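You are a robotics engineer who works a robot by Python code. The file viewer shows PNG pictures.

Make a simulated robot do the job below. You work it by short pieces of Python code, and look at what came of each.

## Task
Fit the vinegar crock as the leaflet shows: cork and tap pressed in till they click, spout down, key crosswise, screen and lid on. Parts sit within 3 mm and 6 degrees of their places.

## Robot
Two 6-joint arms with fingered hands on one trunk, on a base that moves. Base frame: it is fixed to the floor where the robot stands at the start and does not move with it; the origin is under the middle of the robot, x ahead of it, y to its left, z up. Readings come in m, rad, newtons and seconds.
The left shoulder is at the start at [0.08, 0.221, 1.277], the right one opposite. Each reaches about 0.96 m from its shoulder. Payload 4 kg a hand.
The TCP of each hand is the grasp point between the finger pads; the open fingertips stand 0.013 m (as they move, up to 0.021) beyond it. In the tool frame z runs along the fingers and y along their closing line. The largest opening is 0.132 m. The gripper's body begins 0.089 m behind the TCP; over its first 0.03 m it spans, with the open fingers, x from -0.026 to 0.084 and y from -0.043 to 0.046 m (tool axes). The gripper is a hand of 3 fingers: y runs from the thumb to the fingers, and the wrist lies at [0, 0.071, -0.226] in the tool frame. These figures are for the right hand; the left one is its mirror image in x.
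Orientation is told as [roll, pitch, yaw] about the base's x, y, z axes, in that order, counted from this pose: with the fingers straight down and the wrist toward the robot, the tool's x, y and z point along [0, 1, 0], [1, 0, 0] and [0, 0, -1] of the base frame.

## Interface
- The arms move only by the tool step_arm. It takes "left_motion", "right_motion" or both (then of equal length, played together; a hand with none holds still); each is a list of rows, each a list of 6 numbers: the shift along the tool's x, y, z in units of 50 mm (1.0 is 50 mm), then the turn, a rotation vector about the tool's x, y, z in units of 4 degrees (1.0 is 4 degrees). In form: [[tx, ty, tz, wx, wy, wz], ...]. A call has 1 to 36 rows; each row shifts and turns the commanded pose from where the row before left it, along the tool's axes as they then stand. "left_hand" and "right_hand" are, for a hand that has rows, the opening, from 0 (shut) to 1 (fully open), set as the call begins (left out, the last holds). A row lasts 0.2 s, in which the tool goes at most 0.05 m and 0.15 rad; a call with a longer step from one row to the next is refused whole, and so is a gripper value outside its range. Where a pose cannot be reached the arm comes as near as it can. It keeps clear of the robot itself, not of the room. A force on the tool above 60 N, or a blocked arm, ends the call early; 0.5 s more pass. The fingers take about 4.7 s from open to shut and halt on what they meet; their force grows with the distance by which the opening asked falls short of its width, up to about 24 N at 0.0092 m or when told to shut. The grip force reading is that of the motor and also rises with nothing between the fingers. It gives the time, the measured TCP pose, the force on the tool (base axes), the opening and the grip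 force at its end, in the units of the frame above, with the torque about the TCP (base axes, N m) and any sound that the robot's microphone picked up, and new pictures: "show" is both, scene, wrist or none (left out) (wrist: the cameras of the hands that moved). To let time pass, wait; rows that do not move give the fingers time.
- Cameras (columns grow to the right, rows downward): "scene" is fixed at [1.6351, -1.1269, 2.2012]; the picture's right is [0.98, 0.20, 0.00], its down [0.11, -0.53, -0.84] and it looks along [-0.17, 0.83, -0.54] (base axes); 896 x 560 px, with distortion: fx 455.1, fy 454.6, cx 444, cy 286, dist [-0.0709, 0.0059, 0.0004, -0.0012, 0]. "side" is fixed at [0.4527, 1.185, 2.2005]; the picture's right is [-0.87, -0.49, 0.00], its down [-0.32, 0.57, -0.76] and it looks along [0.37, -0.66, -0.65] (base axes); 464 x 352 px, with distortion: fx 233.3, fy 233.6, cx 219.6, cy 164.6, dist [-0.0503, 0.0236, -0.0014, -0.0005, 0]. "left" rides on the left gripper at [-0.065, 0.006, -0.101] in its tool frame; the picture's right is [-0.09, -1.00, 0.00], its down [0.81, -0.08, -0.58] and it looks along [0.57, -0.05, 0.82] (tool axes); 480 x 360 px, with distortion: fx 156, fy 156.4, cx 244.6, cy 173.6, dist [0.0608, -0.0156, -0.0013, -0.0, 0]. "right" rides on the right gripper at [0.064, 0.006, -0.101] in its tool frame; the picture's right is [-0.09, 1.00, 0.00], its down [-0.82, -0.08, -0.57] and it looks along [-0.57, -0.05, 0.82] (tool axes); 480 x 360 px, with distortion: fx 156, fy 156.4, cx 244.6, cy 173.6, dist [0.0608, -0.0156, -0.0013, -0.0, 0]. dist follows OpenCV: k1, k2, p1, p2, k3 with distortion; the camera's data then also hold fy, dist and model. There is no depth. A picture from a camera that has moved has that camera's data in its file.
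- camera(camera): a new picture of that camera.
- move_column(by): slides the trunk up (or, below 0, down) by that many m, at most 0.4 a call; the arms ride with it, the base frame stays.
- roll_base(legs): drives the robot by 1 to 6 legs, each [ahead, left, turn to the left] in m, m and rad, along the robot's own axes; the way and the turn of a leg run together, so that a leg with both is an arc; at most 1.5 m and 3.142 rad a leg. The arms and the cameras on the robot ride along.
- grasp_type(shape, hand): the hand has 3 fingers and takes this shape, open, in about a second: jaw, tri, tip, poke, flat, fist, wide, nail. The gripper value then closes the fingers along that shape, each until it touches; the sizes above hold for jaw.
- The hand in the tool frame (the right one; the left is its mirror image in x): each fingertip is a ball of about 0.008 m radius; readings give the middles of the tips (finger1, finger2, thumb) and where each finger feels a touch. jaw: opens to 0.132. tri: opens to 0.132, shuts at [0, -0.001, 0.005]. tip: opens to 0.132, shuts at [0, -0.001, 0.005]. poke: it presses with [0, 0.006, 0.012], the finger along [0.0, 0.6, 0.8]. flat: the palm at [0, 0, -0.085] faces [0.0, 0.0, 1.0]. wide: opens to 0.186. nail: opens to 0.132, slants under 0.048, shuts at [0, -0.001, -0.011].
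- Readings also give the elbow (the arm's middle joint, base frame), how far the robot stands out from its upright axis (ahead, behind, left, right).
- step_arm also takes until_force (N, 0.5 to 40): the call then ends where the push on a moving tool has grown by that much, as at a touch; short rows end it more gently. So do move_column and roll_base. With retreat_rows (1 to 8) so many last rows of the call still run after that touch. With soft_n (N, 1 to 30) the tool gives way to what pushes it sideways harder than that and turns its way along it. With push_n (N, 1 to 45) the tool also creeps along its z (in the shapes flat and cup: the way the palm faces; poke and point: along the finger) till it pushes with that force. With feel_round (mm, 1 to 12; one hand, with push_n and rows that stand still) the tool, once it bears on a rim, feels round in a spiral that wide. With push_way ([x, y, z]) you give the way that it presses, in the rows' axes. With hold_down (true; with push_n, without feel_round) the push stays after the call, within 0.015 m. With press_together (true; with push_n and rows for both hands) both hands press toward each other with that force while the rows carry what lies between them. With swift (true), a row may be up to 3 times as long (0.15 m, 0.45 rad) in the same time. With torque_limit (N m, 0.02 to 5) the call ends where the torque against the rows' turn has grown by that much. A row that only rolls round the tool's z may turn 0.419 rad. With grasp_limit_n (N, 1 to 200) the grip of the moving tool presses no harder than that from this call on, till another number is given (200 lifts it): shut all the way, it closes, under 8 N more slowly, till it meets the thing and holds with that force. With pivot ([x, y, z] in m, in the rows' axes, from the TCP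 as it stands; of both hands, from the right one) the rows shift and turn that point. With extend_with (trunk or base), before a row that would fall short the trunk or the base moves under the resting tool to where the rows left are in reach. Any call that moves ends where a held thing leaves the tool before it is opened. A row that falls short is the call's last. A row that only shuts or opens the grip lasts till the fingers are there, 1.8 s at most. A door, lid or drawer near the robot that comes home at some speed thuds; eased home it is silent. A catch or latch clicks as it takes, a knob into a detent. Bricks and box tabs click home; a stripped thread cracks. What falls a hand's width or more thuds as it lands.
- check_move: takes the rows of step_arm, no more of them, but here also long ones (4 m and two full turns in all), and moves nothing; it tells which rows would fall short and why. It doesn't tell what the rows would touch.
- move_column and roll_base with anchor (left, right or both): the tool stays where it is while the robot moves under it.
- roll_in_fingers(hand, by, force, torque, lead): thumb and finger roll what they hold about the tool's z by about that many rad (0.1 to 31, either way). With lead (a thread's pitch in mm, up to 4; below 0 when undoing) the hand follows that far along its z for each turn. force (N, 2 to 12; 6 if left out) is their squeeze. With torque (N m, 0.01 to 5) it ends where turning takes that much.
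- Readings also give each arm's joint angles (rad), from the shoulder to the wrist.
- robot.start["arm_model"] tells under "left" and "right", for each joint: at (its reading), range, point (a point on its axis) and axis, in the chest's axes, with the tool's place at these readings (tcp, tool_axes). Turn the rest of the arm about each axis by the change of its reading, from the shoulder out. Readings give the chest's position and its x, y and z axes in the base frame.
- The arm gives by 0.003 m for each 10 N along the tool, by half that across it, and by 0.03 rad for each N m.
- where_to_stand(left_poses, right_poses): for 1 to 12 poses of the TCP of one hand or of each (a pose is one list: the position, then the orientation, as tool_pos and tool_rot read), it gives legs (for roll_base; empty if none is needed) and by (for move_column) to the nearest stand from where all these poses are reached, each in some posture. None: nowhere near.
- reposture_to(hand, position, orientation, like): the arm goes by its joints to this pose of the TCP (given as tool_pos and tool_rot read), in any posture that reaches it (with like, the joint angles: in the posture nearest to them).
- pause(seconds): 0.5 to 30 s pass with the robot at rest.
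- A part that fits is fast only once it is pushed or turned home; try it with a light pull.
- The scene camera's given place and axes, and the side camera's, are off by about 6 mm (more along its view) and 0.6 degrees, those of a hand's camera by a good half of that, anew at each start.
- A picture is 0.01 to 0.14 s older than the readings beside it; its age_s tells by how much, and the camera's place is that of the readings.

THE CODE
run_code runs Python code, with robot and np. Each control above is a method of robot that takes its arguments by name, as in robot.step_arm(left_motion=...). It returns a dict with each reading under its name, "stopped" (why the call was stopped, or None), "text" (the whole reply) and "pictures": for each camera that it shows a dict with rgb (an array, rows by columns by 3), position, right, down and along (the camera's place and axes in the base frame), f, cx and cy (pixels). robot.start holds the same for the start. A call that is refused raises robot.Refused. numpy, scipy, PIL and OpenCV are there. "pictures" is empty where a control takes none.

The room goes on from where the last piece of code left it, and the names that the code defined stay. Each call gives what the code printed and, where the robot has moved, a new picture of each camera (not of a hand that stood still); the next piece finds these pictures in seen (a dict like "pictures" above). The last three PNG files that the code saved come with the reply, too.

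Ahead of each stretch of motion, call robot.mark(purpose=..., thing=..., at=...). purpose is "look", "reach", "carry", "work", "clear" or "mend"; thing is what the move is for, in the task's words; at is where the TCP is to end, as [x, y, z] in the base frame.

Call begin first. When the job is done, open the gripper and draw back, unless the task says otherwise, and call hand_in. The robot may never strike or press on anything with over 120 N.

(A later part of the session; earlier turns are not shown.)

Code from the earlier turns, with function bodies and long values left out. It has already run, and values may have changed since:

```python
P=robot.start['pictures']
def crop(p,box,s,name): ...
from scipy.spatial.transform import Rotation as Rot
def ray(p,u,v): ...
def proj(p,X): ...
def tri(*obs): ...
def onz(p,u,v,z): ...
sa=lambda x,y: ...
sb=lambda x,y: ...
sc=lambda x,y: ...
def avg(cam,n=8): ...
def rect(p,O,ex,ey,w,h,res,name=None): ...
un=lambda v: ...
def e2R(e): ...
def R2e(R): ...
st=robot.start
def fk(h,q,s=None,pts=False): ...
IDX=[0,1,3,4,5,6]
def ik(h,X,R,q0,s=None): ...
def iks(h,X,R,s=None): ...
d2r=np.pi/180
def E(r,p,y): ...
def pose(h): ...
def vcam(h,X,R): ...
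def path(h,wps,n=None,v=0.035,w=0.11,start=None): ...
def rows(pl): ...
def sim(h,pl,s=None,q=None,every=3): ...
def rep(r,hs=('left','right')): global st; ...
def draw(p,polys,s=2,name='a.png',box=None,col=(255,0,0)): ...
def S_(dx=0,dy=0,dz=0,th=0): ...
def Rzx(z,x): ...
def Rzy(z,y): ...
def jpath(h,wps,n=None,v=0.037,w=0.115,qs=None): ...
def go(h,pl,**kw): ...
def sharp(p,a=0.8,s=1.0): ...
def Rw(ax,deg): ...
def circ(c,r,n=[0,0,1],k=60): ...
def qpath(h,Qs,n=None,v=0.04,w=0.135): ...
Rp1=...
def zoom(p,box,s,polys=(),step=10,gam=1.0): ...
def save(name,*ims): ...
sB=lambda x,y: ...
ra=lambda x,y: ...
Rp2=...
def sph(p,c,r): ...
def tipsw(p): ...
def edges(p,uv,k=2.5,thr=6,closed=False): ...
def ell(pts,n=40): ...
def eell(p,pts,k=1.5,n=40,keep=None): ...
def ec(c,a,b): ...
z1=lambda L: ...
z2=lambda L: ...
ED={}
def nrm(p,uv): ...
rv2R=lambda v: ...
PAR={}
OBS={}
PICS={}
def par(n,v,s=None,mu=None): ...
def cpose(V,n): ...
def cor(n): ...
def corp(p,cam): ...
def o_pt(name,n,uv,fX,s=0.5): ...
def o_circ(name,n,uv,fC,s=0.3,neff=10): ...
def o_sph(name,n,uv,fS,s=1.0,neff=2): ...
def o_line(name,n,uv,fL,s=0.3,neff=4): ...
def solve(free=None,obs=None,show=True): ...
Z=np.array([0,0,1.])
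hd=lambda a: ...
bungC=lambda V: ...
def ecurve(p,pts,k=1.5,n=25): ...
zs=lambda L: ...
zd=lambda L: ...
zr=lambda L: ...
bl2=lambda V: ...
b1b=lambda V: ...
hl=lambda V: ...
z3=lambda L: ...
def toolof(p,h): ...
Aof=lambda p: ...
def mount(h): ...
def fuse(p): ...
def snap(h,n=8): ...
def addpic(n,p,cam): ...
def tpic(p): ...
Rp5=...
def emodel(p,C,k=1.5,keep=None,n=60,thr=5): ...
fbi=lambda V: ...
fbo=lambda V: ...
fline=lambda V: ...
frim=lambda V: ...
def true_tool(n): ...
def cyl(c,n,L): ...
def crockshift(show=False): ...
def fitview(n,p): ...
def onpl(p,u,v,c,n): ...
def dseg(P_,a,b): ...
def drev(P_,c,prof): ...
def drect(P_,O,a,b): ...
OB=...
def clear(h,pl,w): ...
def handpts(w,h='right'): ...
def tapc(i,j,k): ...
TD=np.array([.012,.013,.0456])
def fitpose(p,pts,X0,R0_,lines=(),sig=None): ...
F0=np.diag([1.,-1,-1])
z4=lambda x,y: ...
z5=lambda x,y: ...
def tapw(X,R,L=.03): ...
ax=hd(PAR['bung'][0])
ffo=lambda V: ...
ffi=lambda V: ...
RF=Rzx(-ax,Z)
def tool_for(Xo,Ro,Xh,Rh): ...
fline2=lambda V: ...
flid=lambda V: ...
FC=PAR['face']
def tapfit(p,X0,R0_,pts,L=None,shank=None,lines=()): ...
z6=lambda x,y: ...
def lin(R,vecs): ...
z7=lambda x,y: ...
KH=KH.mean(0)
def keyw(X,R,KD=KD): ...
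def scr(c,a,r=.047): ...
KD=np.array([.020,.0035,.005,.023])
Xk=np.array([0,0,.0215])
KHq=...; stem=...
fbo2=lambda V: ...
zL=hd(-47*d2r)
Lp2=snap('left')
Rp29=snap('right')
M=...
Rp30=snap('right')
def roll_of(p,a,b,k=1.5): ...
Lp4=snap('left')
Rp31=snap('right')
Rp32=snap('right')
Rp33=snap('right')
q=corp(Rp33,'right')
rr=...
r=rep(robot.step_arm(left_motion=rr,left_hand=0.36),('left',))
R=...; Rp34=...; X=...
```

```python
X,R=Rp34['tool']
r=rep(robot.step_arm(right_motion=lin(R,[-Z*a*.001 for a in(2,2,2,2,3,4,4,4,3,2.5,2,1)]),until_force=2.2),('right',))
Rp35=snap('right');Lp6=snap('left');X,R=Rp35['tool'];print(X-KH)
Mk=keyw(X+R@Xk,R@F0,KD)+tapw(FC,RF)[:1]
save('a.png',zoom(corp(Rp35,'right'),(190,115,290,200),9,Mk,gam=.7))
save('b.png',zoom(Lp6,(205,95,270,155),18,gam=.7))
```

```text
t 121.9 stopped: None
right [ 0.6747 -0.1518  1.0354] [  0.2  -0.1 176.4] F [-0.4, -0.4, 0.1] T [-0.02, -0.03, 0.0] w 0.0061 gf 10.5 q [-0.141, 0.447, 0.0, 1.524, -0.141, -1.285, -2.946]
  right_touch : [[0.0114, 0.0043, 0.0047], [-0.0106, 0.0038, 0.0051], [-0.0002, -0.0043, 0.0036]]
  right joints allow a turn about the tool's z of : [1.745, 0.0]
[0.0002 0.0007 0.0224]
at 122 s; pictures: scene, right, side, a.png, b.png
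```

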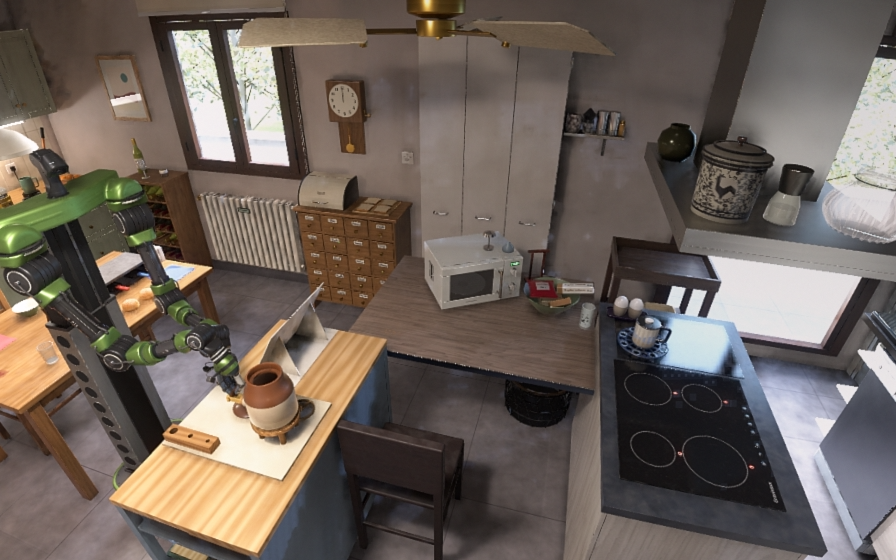

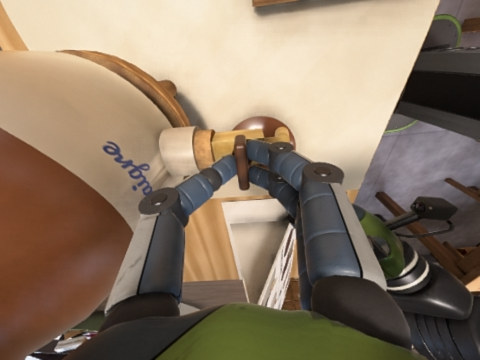

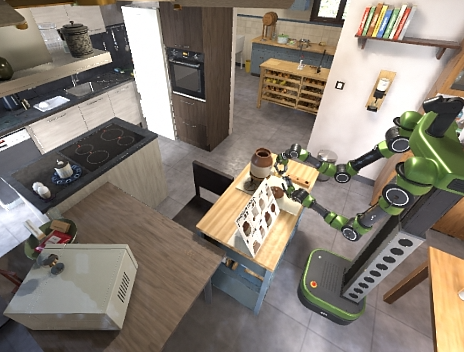

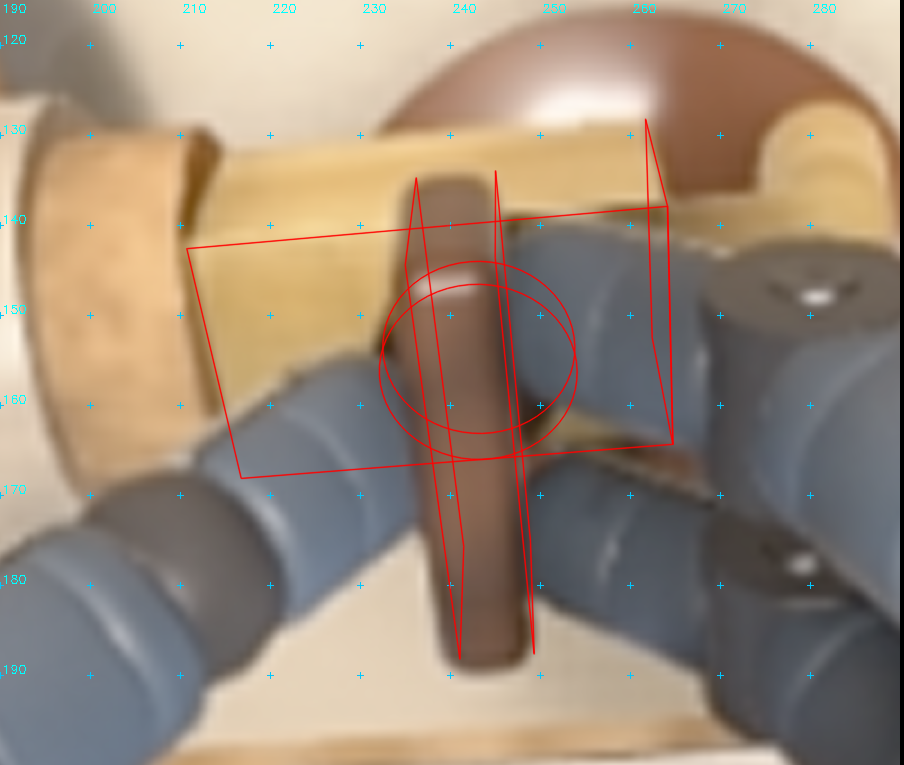

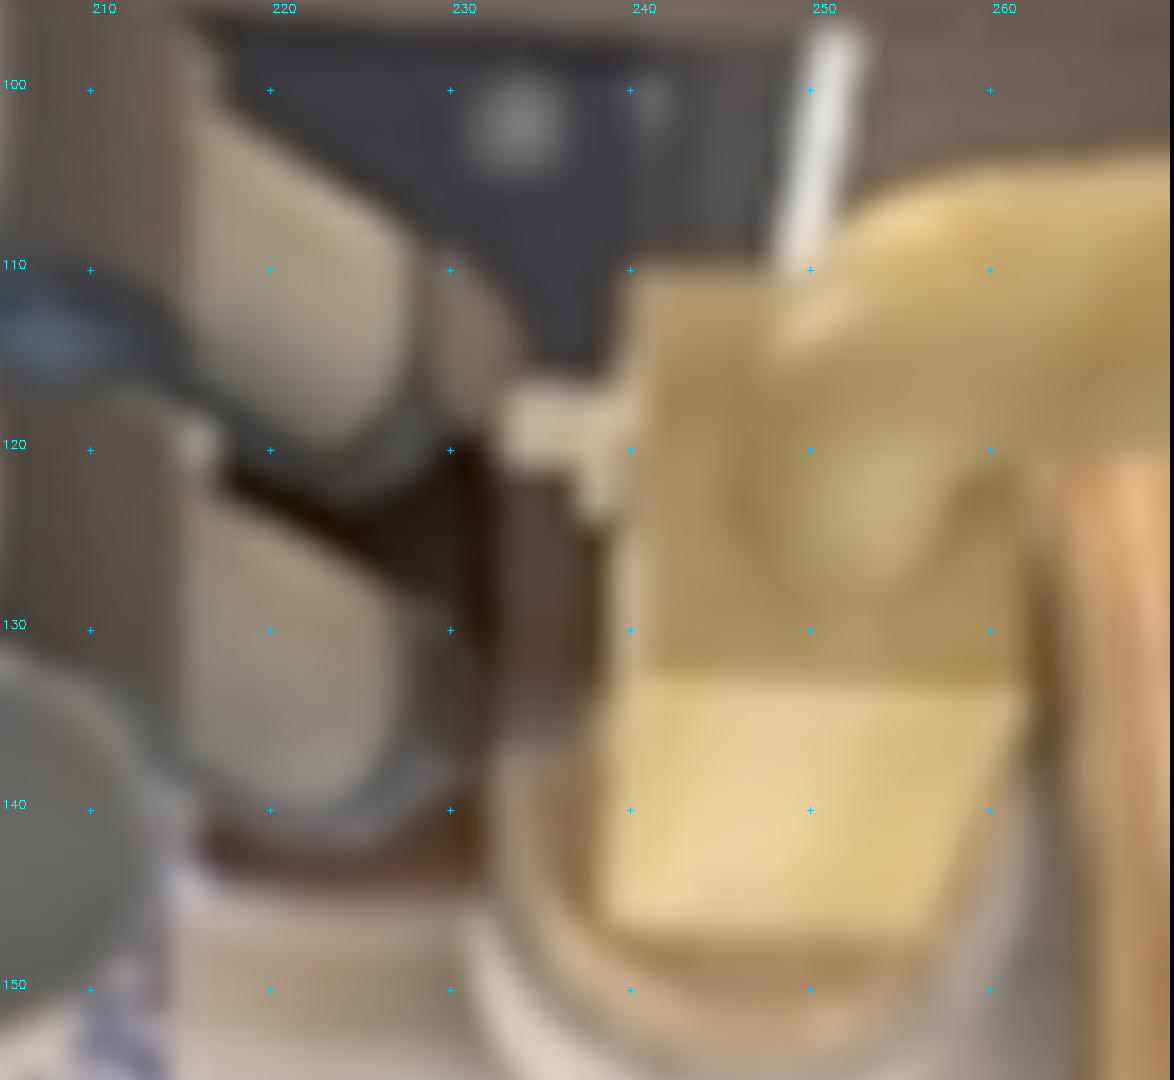

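```python
r=rep(robot.step_arm(right_motion=lin(R,[-Z*.0007,-Z*.0006])),('right',))
robot.mark(purpose='clear',thing='key',at=(X+[-.003,0,.06]).tolist())
r=rep(robot.step_arm(right_motion=lin(R,[[0,0,0]]*5+[Z*.003,Z*.007,Z*.012,Z*.016-ax*.001,Z*.015-ax*.001,Z*.007-ax*.001]),right_hand=0.13),('right',))
Rp36=snap('right');Lp7=snap('left');addpic('R36',Rp36,'right')
RKw=Rw(Z,PAR['bung'][0]/d2r+90)
Mk=keyw(KH,RKw,KD)+tapw(FC,RF)[:1]
save('a.png',zoom(cor('R36'),(205,100,285,165),14,Mk,gam=.7))
save('b.png',zoom(Lp7,(205,95,270,155),14,gam=.7))
```

```text
t 122.8 stopped: None
right [ 0.6739 -0.1525  1.0344] [  0.2  -0.1 176.4] F [-0.2, 0.4, -0.5] T [0.0, -0.02, 0.01] w 0.0061 gf 10.3 q [-0.143, 0.445, 0.0, 1.524, -0.141, -1.281, -2.944]
  right_touch : [[0.0124, 0.0034, 0.0047], [-0.0111, 0.0047, 0.0048], [-0.0001, -0.0054, 0.0038]]
  right joints allow a turn about the tool's z of : [1.745, 0.0]
t 126.1 stopped: None
right [ 0.6725 -0.1532  1.0952] [  0.2   0.1 176.4] F [-0.3, 0.6, -0.7] T [-0.01, 0.03, -0.01] w 0.0181 gf 0.2 q [-0.141, 0.496, 0.0, 1.625, -0.136, -1.433, -2.967]
  right joints allow a turn about the tool's z of : [1.396, 0.0]
at 126 s; pictures: scene, right, side, a.png, b.png
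```

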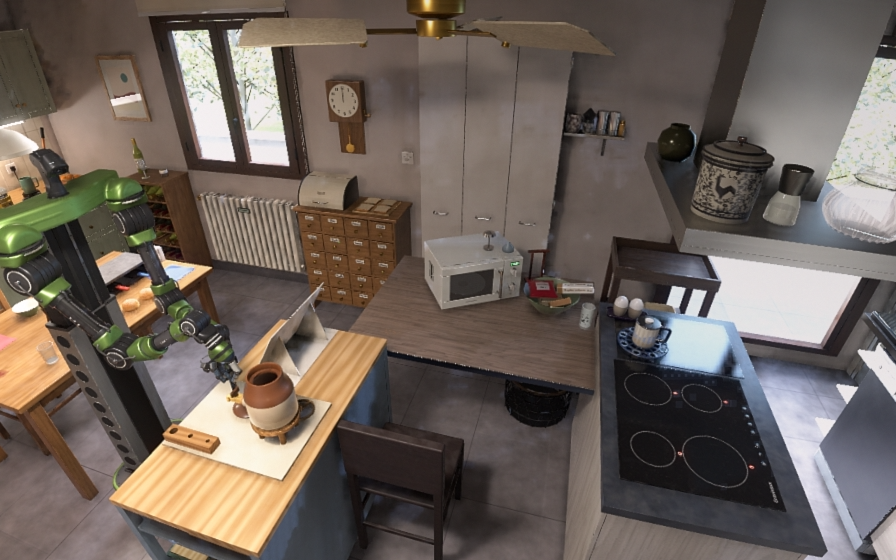

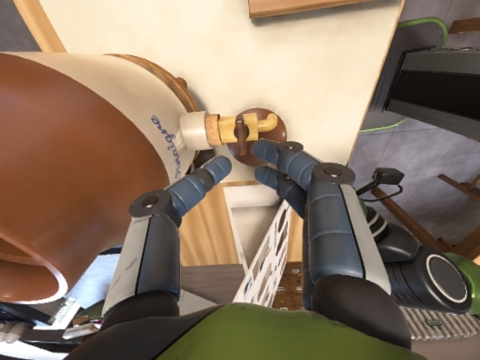

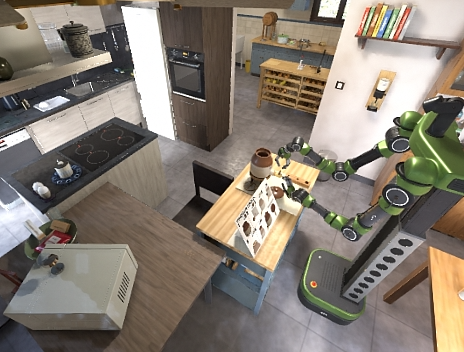

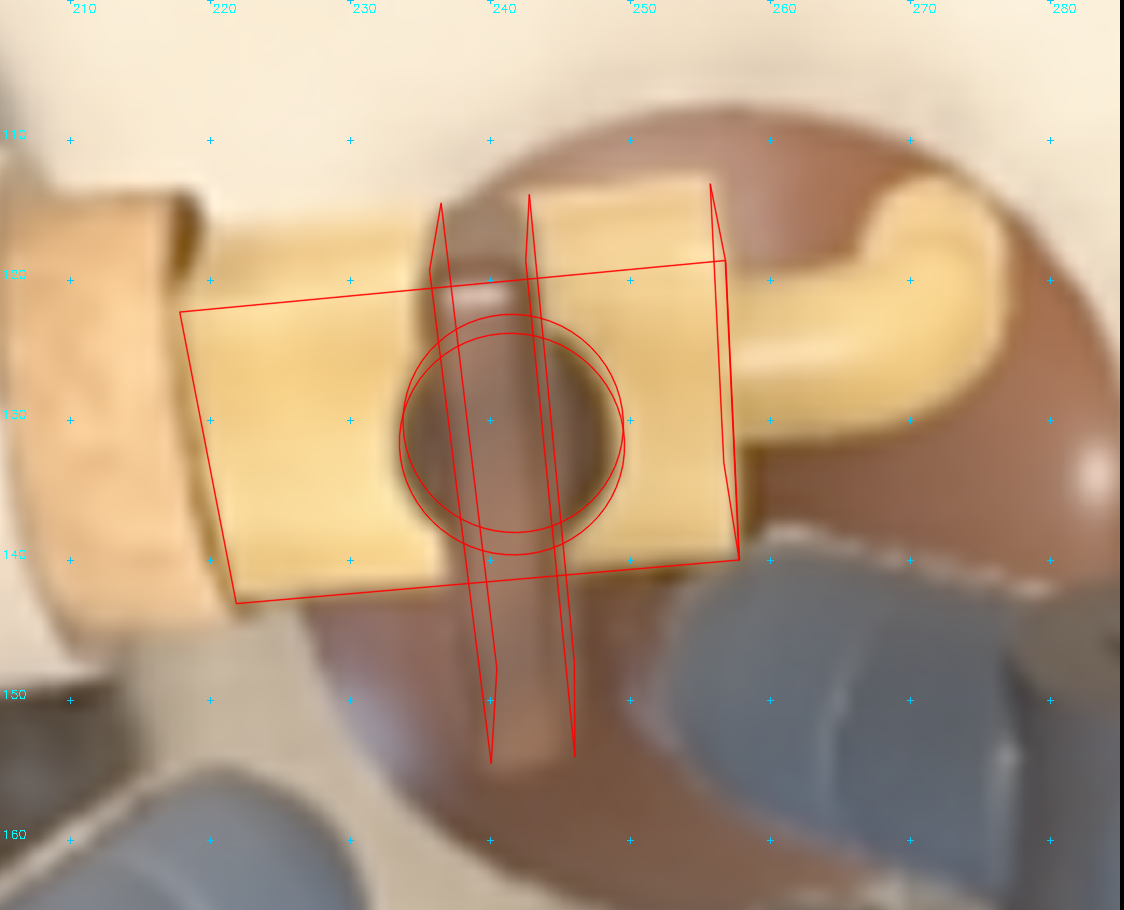

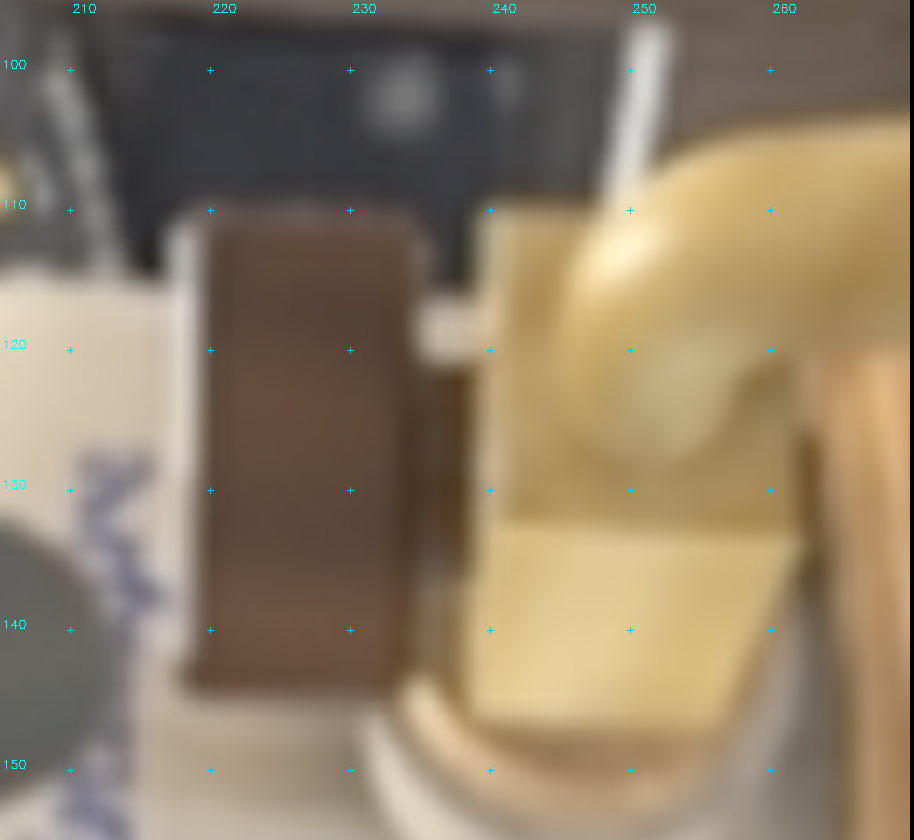

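```python
CC=PAR['crock']+PAR['dcr'];print(CC,PAR['rim'],PAR['lid'])
Mn=[circ(np.r_[CC,1.1555],.057),circ(np.r_[CC,1.1555],.051),circ(np.r_[CC,1.13],.051),circ(np.r_[CC,1.13],.042)]
save('a.png',zoom(cor('R29'),(0,125,130,265),6,Mn,gam=.7,step=20),zoom(cor('S'),(240,356,288,392),16,Mn,gam=.7))
c=np.array([.861,-.0535]);a=np.pi/2-.06
def scr(c,a,r=.049,z=.875): return [circ(np.r_[c,z],r),circ(np.r_[c,z+.009],r),circ(np.r_[c,z+.009],.008),circ(np.r_[c,z+.027],.008),np.array([np.r_[c,z+.009]+hd(a)*r*t for t in np.linspace(-1,1,5)])]
save('b.png',zoom(cor('R20'),(145,135,215,190),8,scr(c,a),gam=.5),zoom(cor('R13'),(120,0,225,85),6,scr(c,a)+[circ(np.r_[PAR['crock'],.935],.088),circ(np.r_[PAR['crock'],.962],.088)],gam=.5),zoom(cor('S'),(285,390,320,425),12,scr(c,a),gam=.5))
LC=PAR['lid'][:2]
Ml=[circ(PAR['lid'][:3],PAR['lid'][3]),circ(np.r_[LC,.925],.016),circ(np.r_[LC,.915],.016),circ(np.r_[LC,.902],.012)]
save('c.png',zoom(cor('R13'),(0,0,140,200),4.5,Ml,step=20),zoom(cor('R22'),(150,195,240,310),7,Ml,step=20))
```

```text
[ 0.8258 -0.1612] [1.1553 0.0575] [ 0.6591 -0.0849  0.887   0.0646]
at 126 s; pictures: a.png, b.png, c.png
```

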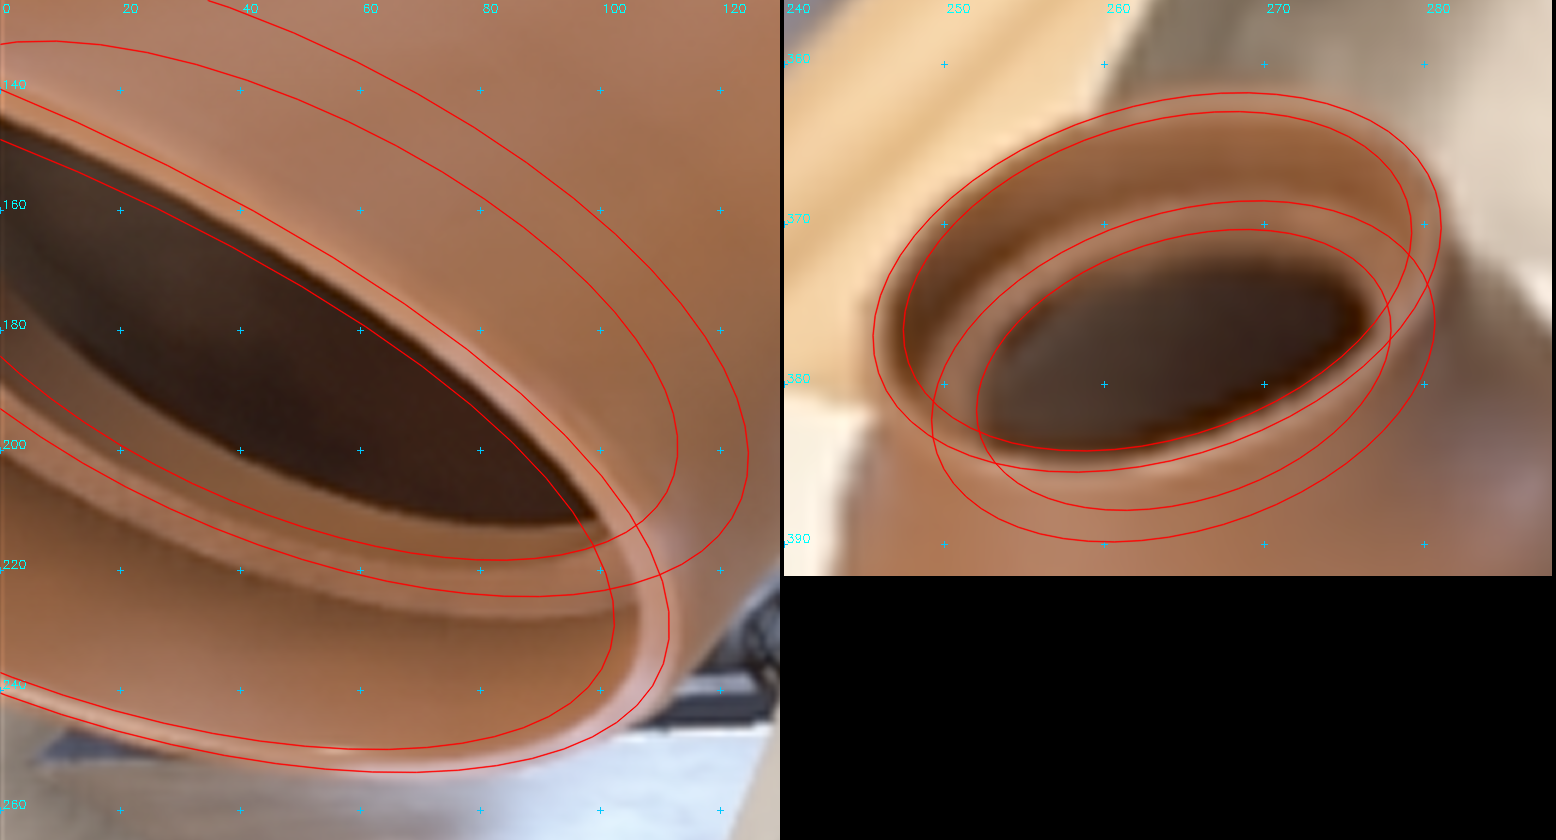

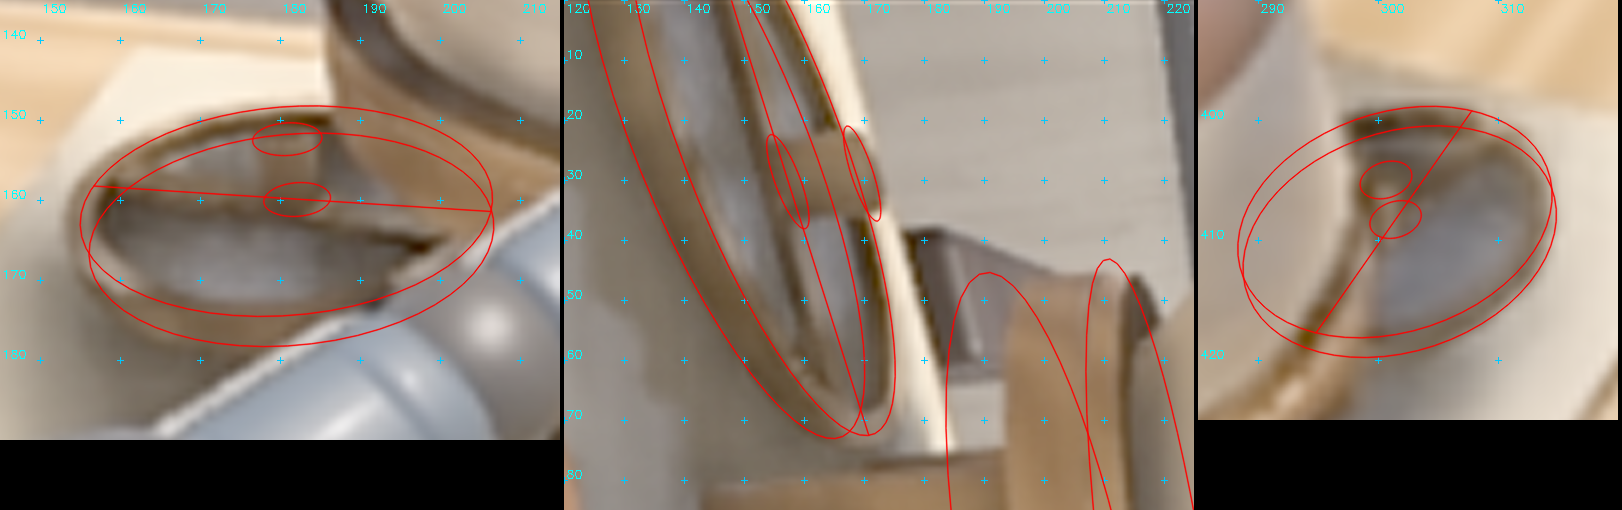

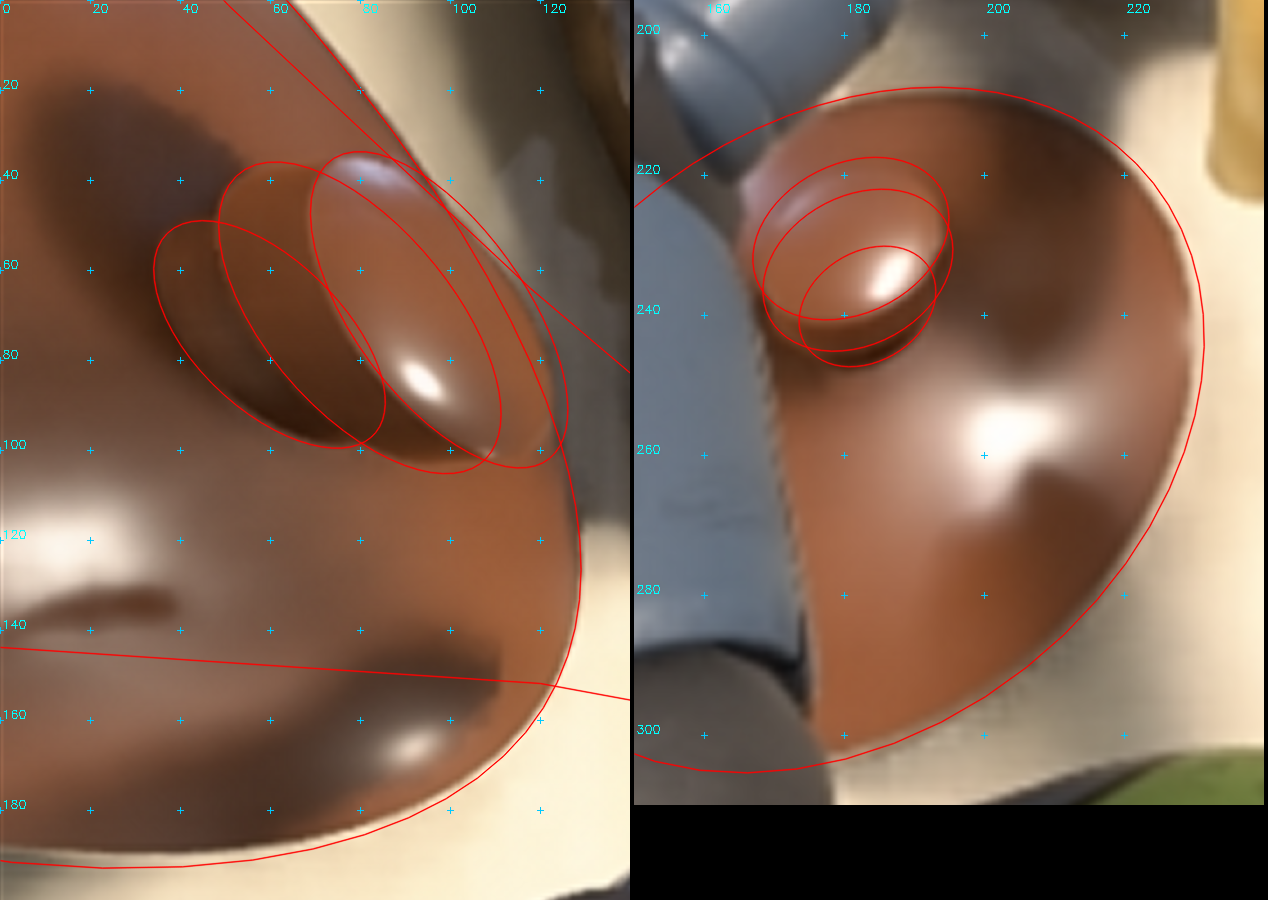

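```python
Sc,Dc=cor('S'),cor('D')
print('table leg',onz(Sc,90,497,0),onz(Sc,224,360,0),'table corner',onz(Sc,20,411,.75),onz(Dc,428,247,.75),onz(Dc,385,303,0))
print('leaflet',tri((Sc,*sc(560,132)[1:]),(Dc,*sb(160,690)[1:])),tri((Sc,*sc(248,465)[1:]),(Dc,*sb(405,343)[1:])),tri((Sc,*sc(248,465)[1:]),(cor('R0'),448,35)),'base',onz(Sc,*sc(388,775)[1:],.872),onz(Sc,*sc(420,690)[1:],.872),onz(cor('R1'),429,70,.872))
for z in(.15,.25):print('base front',z,onz(P['right'],238,40,z),onz(P['right'],200,86,z),onz(Dc,220+400/4.5,90+770/4.5,z),onz(Dc,220+375/4.5,90+860/4.5,z))
print('island foot',onz(P['right'],268,40,0),onz(P['right'],272,40,.1),'top edge',onz(P['right'],302,40,.87))
# left camera
for n in('L2','L5'):
    q=cor(n);ED['lid'+n]=emodel(q,flid(PAR),7,n=120,thr=12,keep=lambda u,v:3<u<476 and v<340 and(u>378 or v<170))
    o_circ('lid',n,ED['lid'+n],flid,s=1.)
tq=lambda c:(lambda V:V['face']+RF@(TD*c))
o_pt('tq1','L5',(239.7,109.6),tq([1,-1,1]));o_pt('tq2','L5',(262.3,133.4),tq([-1,1,1]));o_pt('tq3','L5',(238.3,146.6),tq([1,1,0]))
o_pt('tq1','L4',(229.5,136.2),tq([1,-1,1]));o_pt('tq2','L4',(263.3,173),tq([-1,1,1]));o_pt('tq3','L4',(228.5,172.7),tq([1,1,1]))
PICS['TL2']=(tpic(Lp2),'left');z8=lambda L:[(170+x/7,70+y/7) for x,y in L]
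for i,(t,L) in enumerate([([-.012,.036,.005],[(205,436),(240,445),(262,480),(258,530),(232,565)]),([.012,.036,.005],[(215,624),(255,640),(273,678),(262,715),(235,738)]),([0,-.0366,.004],[(850,585),(805,578),(762,600),(742,650),(760,700)])]):
    o_sph('tip%d'%i,'TL2',ecurve(Lp2,z8(L),n=12),lambda V,c=np.array(t):(c,V['tip_r'][0]),s=1.5,neff=3)
# mouth
par('mouth',[.054,1.132,.045]);cc=lambda V:V['crock']+V['dcr'];z9=lambda L:[(x/6,125+y/6) for x,y in L]
frim2=lambda V:(np.r_[cc(V),V['rim'][0]],Z,V['rim'][1]);frin=lambda V:(np.r_[cc(V),V['rim'][0]],Z,V['mouth'][0]);fled=lambda V:(np.r_[cc(V),V['mouth'][1]],Z,V['mouth'][0]);fled2=lambda V:(np.r_[cc(V),V['mouth'][1]],Z,V['mouth'][2])
ED['m1']=ecurve(Rp29,z9([(10,119),(150,181),(300,262),(450,365),(595,515)]));ED['m2']=ecurve(Rp29,z9([(15,468),(150,540),(300,592),(480,618),(620,606)]),k=2);ED['m3']=ecurve(Rp29,z9([(15,392),(150,478),(300,535),(480,563),(600,545)]),k=2)
ED['m4']=ecurve(Rp29,z9([(130,745),(250,770),(400,779),(550,763),(640,720)]),k=2);ED['m5']=ecurve(Rp29,z9([(625,565),(642,620),(625,685),(560,733),(440,759)]),k=2)
o_circ('m1','R29',ED['m1'],frin);o_circ('m5','R29',ED['m5'],frin,s=.6);o_circ('m2','R29',ED['m2'],fled,s=.5);o_circ('m3','R29',ED['m3'],fled2,s=.5);o_circ('m4','R29',ED['m4'],frim2,s=.5)
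o_circ('line','R29',ecurve(Rp29,[(85,60),(120,79),(150,104),(172,132),(183,160)],k=3),fline2)
o_circ('rim','R5',ecurve(Rp5,[(371,52),(378,65),(379.3,80),(376,105),(364,128)],k=2),frim,s=.6)
solve(show=['cam_left','cam_right','crock','dcr','rim','mouth','lid','face','bung','matz']);CC=cc(PAR)
save('a.png',zoom(cor('L5'),(0,30,220,175),6,step=20,gam=.7))
```

```text
table leg [-0.4887 -0.1916  0.    ] [-0.4225  0.9668  0.    ] table corner [-0.4131 -0.255   0.75  ] [-0.4246 -0.2279  0.75  ] [-0.4789 -0.1379  0.    ]
leaflet (array([0.7492, 0.4665, 1.1248]), [0.0014, 0.0014]) (array([0.7232, 0.0541, 1.1232]), [0.0014, 0.0014]) (array([0.6761, 0.0942, 1.1283]), [0.0425, 0.0425]) base [0.7779 0.0463 0.872 ] [0.761  0.1274 0.872 ] [0.5705 0.0537 0.872 ]
base front 0.15 [ 0.2508 -0.0368  0.15  ] [-0.0441 -0.2506  0.15  ] [ 0.2173 -0.1126  0.15  ] [0.2174 0.0932 0.15  ]
base front 0.25 [ 0.2532 -0.0446  0.25  ] [-0.0186 -0.2416  0.25  ] [ 0.2287 -0.0493  0.25  ] [0.2288 0.1465 0.25  ]
island foot [ 0.4508 -0.0443  0.    ] [ 0.4641 -0.0533  0.1   ] top edge [ 0.436  -0.1101  0.87  ]
code19:59: RuntimeWarning: invalid value encountered in sqrt
  sd=np.sqrt(np.diag(np.linalg.pinv(r.jac.T@r.jac)))
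cam_left [ 0.0006  0.0043 -0.0013  0.0005  0.0089  0.0025] +- [0.0009 0.0007 0.0011 0.0041 0.0059 0.0036]
cam_right [ 0.0015  0.     -0.0018  0.0009 -0.0017 -0.003 ] +- [0.0003 0.0003 0.0004 0.0013 0.0015 0.0012]
crock [ 0.8248 -0.1608] +- [0.0007 0.0004]
bung [-0.0605  0.1099  1.0008] +- [0.0024 0.0005 0.0003]
rim [1.1558 0.0586] +- [0.0004 0.0004]
lid [ 0.6598 -0.0816  0.8848  0.0662] +- [0.0006 0.0006 0.0009 0.0005]
matz [0.8742] +- [0.0012]
face [ 0.7025 -0.1542  1.0007] +- [0.0005 0.0004 0.0003]
dcr [ 0.0008 -0.0006] +- [0.0004 0.0004]
mouth [0.0542 1.1322 0.0417] +- [0.0003 0.0005 0.0004]
cost 162.3 {'ch@R1': 3.3, 'co@R1': 2.4, 'bo@R1': 3.7, 'ch@R2': 2.9, 'co@R2': 2.0, 'rim@S': 2.4, 'rim@R0': 3.5, 'lid@R1': 4.0, 'lid@R2': 3.3, 'ch@R3': 4.6, 'co@R3': 2.9, 'lid@R3': 2.5, 'bo@R6': 3.3, 'fo@R13': 3.1, 'lid@L2': 6.3, 'lid@L5': 7.1, 'tq1@L4': 2.2, 'rim@R5': 2.1}
at 126 s; pictures: a.png
```

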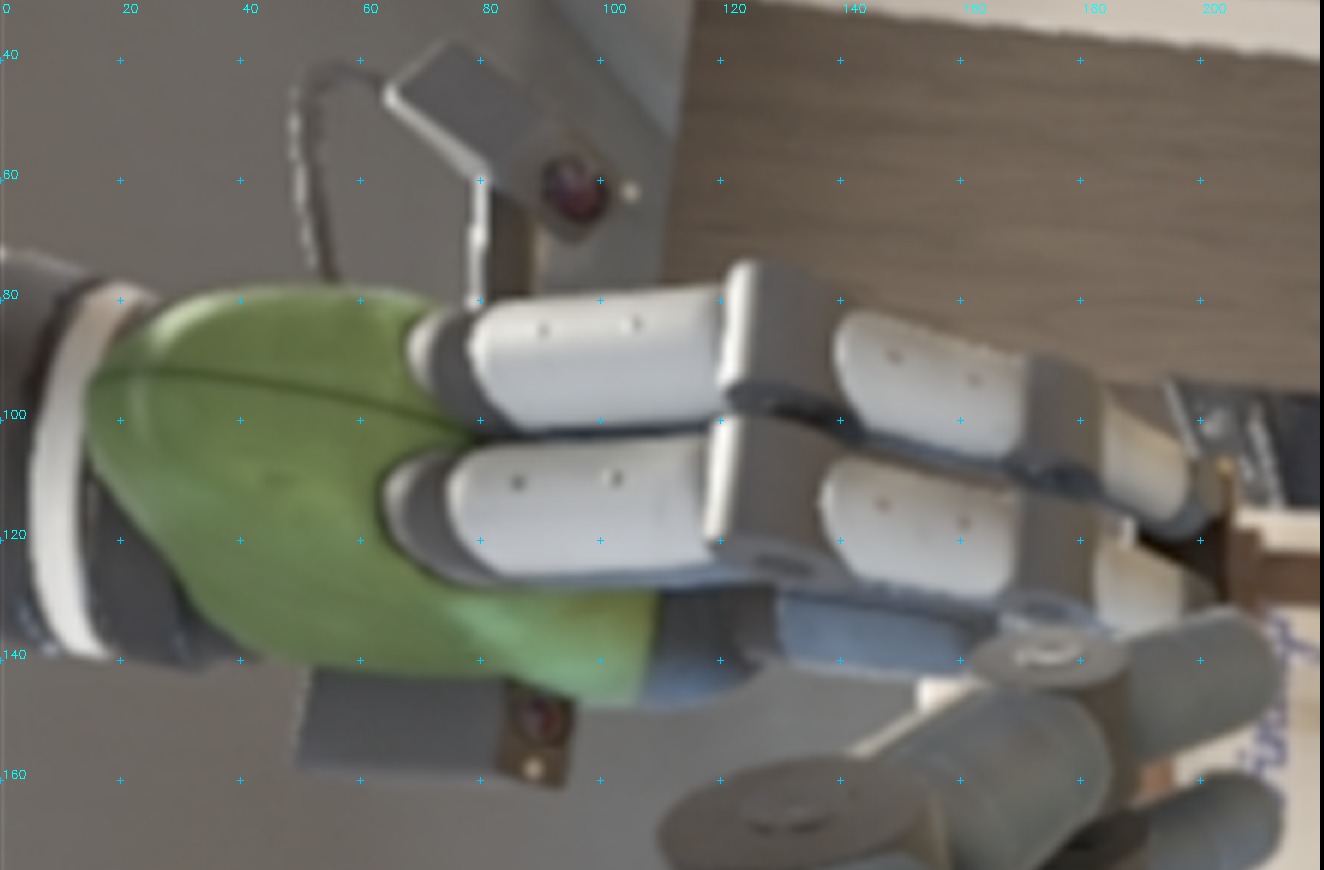

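```python
for k in('lid@L2','lid@L5'): del OBS[k]
solve(show=['cam_left','crock','dcr','rim','mouth','lid']);CC=cc(PAR)
TLc=np.array([.7492,.4665,1.125]);TRc=np.array([.7232,.052,1.125]);BRc=np.array([.575,.060,.872])
OB['leaflet']=lambda Q:np.minimum(drect(Q,TLc,TRc-TLc,BRc-TRc),drect(Q,np.array([.69,.13,1.07]),np.array([.075,0,-.2]),np.array([0.015,.25,0])))-.003
OB['key']=lambda Q:dseg(Q,KH+[0,-.014,.014],KH+[0,.014,.014])-.01
def armpts(h,q,s,w,X,R):
    pp=fk(h,q,s,True)[2];H=handpts(w,h);sg=1 if h=='right' else -1
    H=np.vstack([H,[[-sg*.028,0,z,.015] for z in(-.112,-.14)]])
    out=[np.c_[X+H[:,:3]@R.T,H[:,3]]]
    a5=un(np.cross(pp[5]-pp[4],pp[6]-pp[5]))
    for a,b,r,n in((pp[1],pp[3],.055,5),(pp[4],pp[5],.042,12),(pp[5]-a5*.02,pp[5]+a5*.02,.045,2)): out.append(np.c_[np.linspace(a,b,n),np.full(n,r)])
    return np.vstack(out)
def aclear(h,q,s,w,X,R,ks=('crock','leaflet','tap','key','lid')):
    A=armpts(h,q,s,w,X,R);return {k:round(float((OB[k](A[:,:3])-A[:,3]).min()),3) for k in ks}
SK=np.array([.860,-.052,.894])
def Rscr(yaw,tilt): return E(0,0,yaw)@Rw([0,1,0],tilt)
for dx,dy,dz in((.11,0,.10),(.11,-.1,.15),(.11,-.2,.17),(.11,-.2,.21),(.11,-.28,.21)):
    s=S_(dx,dy,dz);res=[]
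    for yaw in(155,170,180,190,200):
        for tilt in(6,10,14,18,24):
            R=Rscr(yaw,tilt);X=SK-R[:,2]*.004;q,e=ik('left',X,R,[-.1,.7,0,.5,0,-.3,-2.9],s)
            if e>.002: q,e=ik('left',X,R,[-.1,.7,0,.5,0,-.3,2.9],s)
            if e<.002: c=aclear('left',q,s,.025,X,R);res.append((min(c.values()),yaw,tilt,c,q[IDX].round(2)))
    res.sort(key=lambda t:-t[0]);print(dx,dy,dz)
    for t in res[:4]: print('  ',t)
```

```text
cam_left [ 0.0013  0.0047 -0.0048 -0.0014  0.0017  0.0024] +- [0.0007 0.0007 0.0013 0.0043 0.0043 0.0043]
crock [ 0.8247 -0.161 ] +- [0.0006 0.0004]
rim [1.1556 0.0585] +- [0.0004 0.0004]
lid [ 0.6587 -0.0837  0.8862  0.0644] +- [0.0006 0.0007 0.001  0.0005]
dcr [ 0.0007 -0.0003] +- [0.0004 0.0004]
mouth [0.0541 1.1321 0.0417] +- [0.0003 0.0005 0.0004]
cost 105.1 {'ch@R1': 3.3, 'co@R1': 2.3, 'bo@R1': 3.8, 'ch@R2': 3.0, 'co@R2': 2.0, 'bo@R2': 2.0, 'rim@S': 2.4, 'rim@R0': 3.5, 'lid@R1': 2.2, 'lid@R2': 3.6, 'ch@R3': 4.6, 'co@R3': 2.9, 'lid@R3': 2.7, 'bo@R6': 3.3, 'fo@R13': 3.0, 'bo@R27': 2.0, 'rim@R5': 2.1}
0.11 0 0.1
   (-0.002, 180, 6, {'crock': -0.002, 'leaflet': 0.002, 'tap': 0.116, 'key': 0.113, 'lid': 0.096}, array([-0.39,  0.84,  0.74, -0.22, -0.91, -2.64]))
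   (-0.003, 190, 10, {'crock': -0.003, 'leaflet': 0.002, 'tap': 0.113, 'key': 0.109, 'lid': 0.097}, array([-0.39,  0.81,  0.79, -0.29, -0.94, -2.42]))
   (-0.007, 200, 14, {'crock': -0.007, 'leaflet': 0.002, 'tap': 0.107, 'key': 0.103, 'lid': 0.093}, array([-0.4 ,  0.77,  0.85, -0.37, -0.98, -2.2 ]))
   (-0.008, 170, 6, {'crock': -0.001, 'leaflet': -0.008, 'tap': 0.127, 'key': 0.125, 'lid': 0.096}, array([-0.37,  0.85,  0.74, -0.06, -0.88, -2.88]))
0.11 -0.1 0.15
   (0.003, 180, 10, {'crock': 0.004, 'leaflet': 0.003, 'tap': 0.127, 'key': 0.124, 'lid': 0.097}, array([-0.22,  0.7 ,  0.84, -0.01, -0.83, -2.86]))
   (-0.0, 190, 14, {'crock': -0.0, 'leaflet': 0.002, 'tap': 0.122, 'key': 0.118, 'lid': 0.096}, array([-0.22,  0.67,  0.9 , -0.1 , -0.84, -2.62]))
   (-0.002, 180, 6, {'crock': -0.002, 'leaflet': 0.016, 'tap': 0.118, 'key': 0.115, 'lid': 0.096}, array([-0.24,  0.72,  0.82, -0.1 , -0.84, -2.82]))
   (-0.003, 190, 10, {'crock': -0.003, 'leaflet': 0.015, 'tap': 0.115, 'key': 0.111, 'lid': 0.097}, array([-0.24,  0.69,  0.87, -0.18, -0.86, -2.59]))
0.11 -0.2 0.17
   (0.006, 170, 10, {'crock': 0.007, 'leaflet': 0.006, 'tap': 0.136, 'key': 0.123, 'lid': 0.097}, array([-0.03,  0.69,  0.81,  0.3 , -0.84,  2.94]))
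   (-0.0, 190, 14, {'crock': -0.0, 'leaflet': 0.014, 'tap': 0.125, 'key': 0.111, 'lid': 0.096}, array([-0.05,  0.62,  0.92,  0.05, -0.81, -2.85]))
   (0.0, 190, 18, {'crock': 0.003, 'leaflet': 0.0, 'tap': 0.131, 'key': 0.12, 'lid': 0.096}, array([-0.02,  0.61,  0.92,  0.15, -0.79, -2.89]))
   (-0.001, 155, 6, {'crock': -0.001, 'leaflet': 0.005, 'tap': 0.141, 'key': 0.127, 'lid': 0.098}, array([-0.03,  0.73,  0.74,  0.43, -0.89,  2.6 ]))
0.11 -0.2 0.21
   (0.007, 170, 10, {'crock': 0.007, 'leaflet': 0.008, 'tap': 0.136, 'key': 0.133, 'lid': 0.097}, array([-0.03,  0.75,  0.58,  0.36, -0.68,  2.86]))
   (0.004, 155, 10, {'crock': 0.007, 'leaflet': 0.004, 'tap': 0.145, 'key': 0.157, 'lid': 0.099}, array([-0.01,  0.94,  0.21,  0.69, -0.65,  2.33]))
   (-0.0, 190, 14, {'crock': -0.0, 'leaflet': 0.014, 'tap': 0.125, 'key': 0.119, 'lid': 0.096}, array([-0.05,  0.66,  0.73,  0.06, -0.66, -2.86]))
   (0.0, 190, 18, {'crock': 0.003, 'leaflet': 0.0, 'tap': 0.131, 'key': 0.127, 'lid': 0.096}, array([-0.02,  0.65,  0.73,  0.17, -0.65, -2.93]))
0.11 -0.28 0.21
   (0.007, 170, 10, {'crock': 0.007, 'leaflet': 0.016, 'tap': 0.136, 'key': 0.125, 'lid': 0.097}, array([ 0.1 ,  0.77,  0.54,  0.48, -0.71,  2.66]))
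   (0.007, 180, 14, {'crock': 0.007, 'leaflet': 0.01, 'tap': 0.133, 'key': 0.122, 'lid': 0.097}, array([ 0.11,  0.73,  0.61,  0.41, -0.69,  2.9 ]))
   (0.004, 170, 14, {'crock': 0.013, 'leaflet': 0.004, 'tap': 0.139, 'key': 0.137, 'lid': 0.097}, array([ 0.12,  0.82,  0.43,  0.6 , -0.7 ,  2.58]))
   (0.004, 180, 10, {'crock': 0.004, 'leaflet': 0.025, 'tap': 0.131, 'key': 0.113, 'lid': 0.097}, array([ 0.08,  0.71,  0.65,  0.29, -0.69,  2.96]))
at 126 s; pictures: none, as the robot has not moved
```

```python
X,R=pose('left');A=armpts('left',np.array(st['left_joint angles']),st,.047,X,R)
Xr,Rr=pose('right');Ar=armpts('right',np.array(st['right_joint angles']),st,.018,Xr,Rr)
S8=avg('scene',6);q=corp(S8,'scene')
save('a.png',zoom(q,(90,290,260,410),7,[sph(q,a[:3],a[3]) for a in Ar if a[3]>.02 ][::1],step=20,gam=.8))
q=cor('R36');save('b.png',zoom(q,(330,150,480,340),6,[sph(q,a[:3],a[3]) for a in A[[44,45,46,47,-2,-1,-5,-7]]],step=20,gam=.6))
# stand
par('stand',[.825,-.161,.088,.947,.966],[.002,.002,.01,.01,.01]);fs=lambda k:(lambda V:(np.r_[V['stand'][:2],V['stand'][3+k]],Z,V['stand'][2]))
o_circ('st0','R2',ecurve(Rp2,z2([(235,770),(290,708),(380,670),(480,657),(590,668),(660,688)])),fs(0));o_circ('st0','R5',ecurve(Rp5,[(189.5,47),(188.2,60),(189.5,90),(193.5,118),(201,146)],k=2.5),fs(0))
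o_circ('st0','R1',ecurve(Rp1,z1([(10,815),(110,718),(260,665),(450,648),(600,668),(760,745)])),fs(0))
solve(['stand'],['st0'])
stn=[circ(fs(k)(PAR)[0],PAR['stand'][2]) for k in(0,1)]
prof=[(.0843,1.0),(.0843,1.079),(.080,1.097),(.071,1.112),(.058,1.122),(.0585,1.1556)]
save('c.png',zoom(cor('R5'),(170,20,400,170),5.5,stn+[circ(np.r_[PAR['crock'],z],r_) for r_,z in prof],step=20,gam=.7))
```

```text
stand [ 0.8254 -0.1615  0.0863  0.9445  0.966 ] +- [0.0005 0.0003 0.0005 0.0002 0.01  ]
cost 13.6 {'st0@R5': 5.1, 'st0@R1': 2.6}
at 126 s; pictures: a.png, b.png, c.png
```

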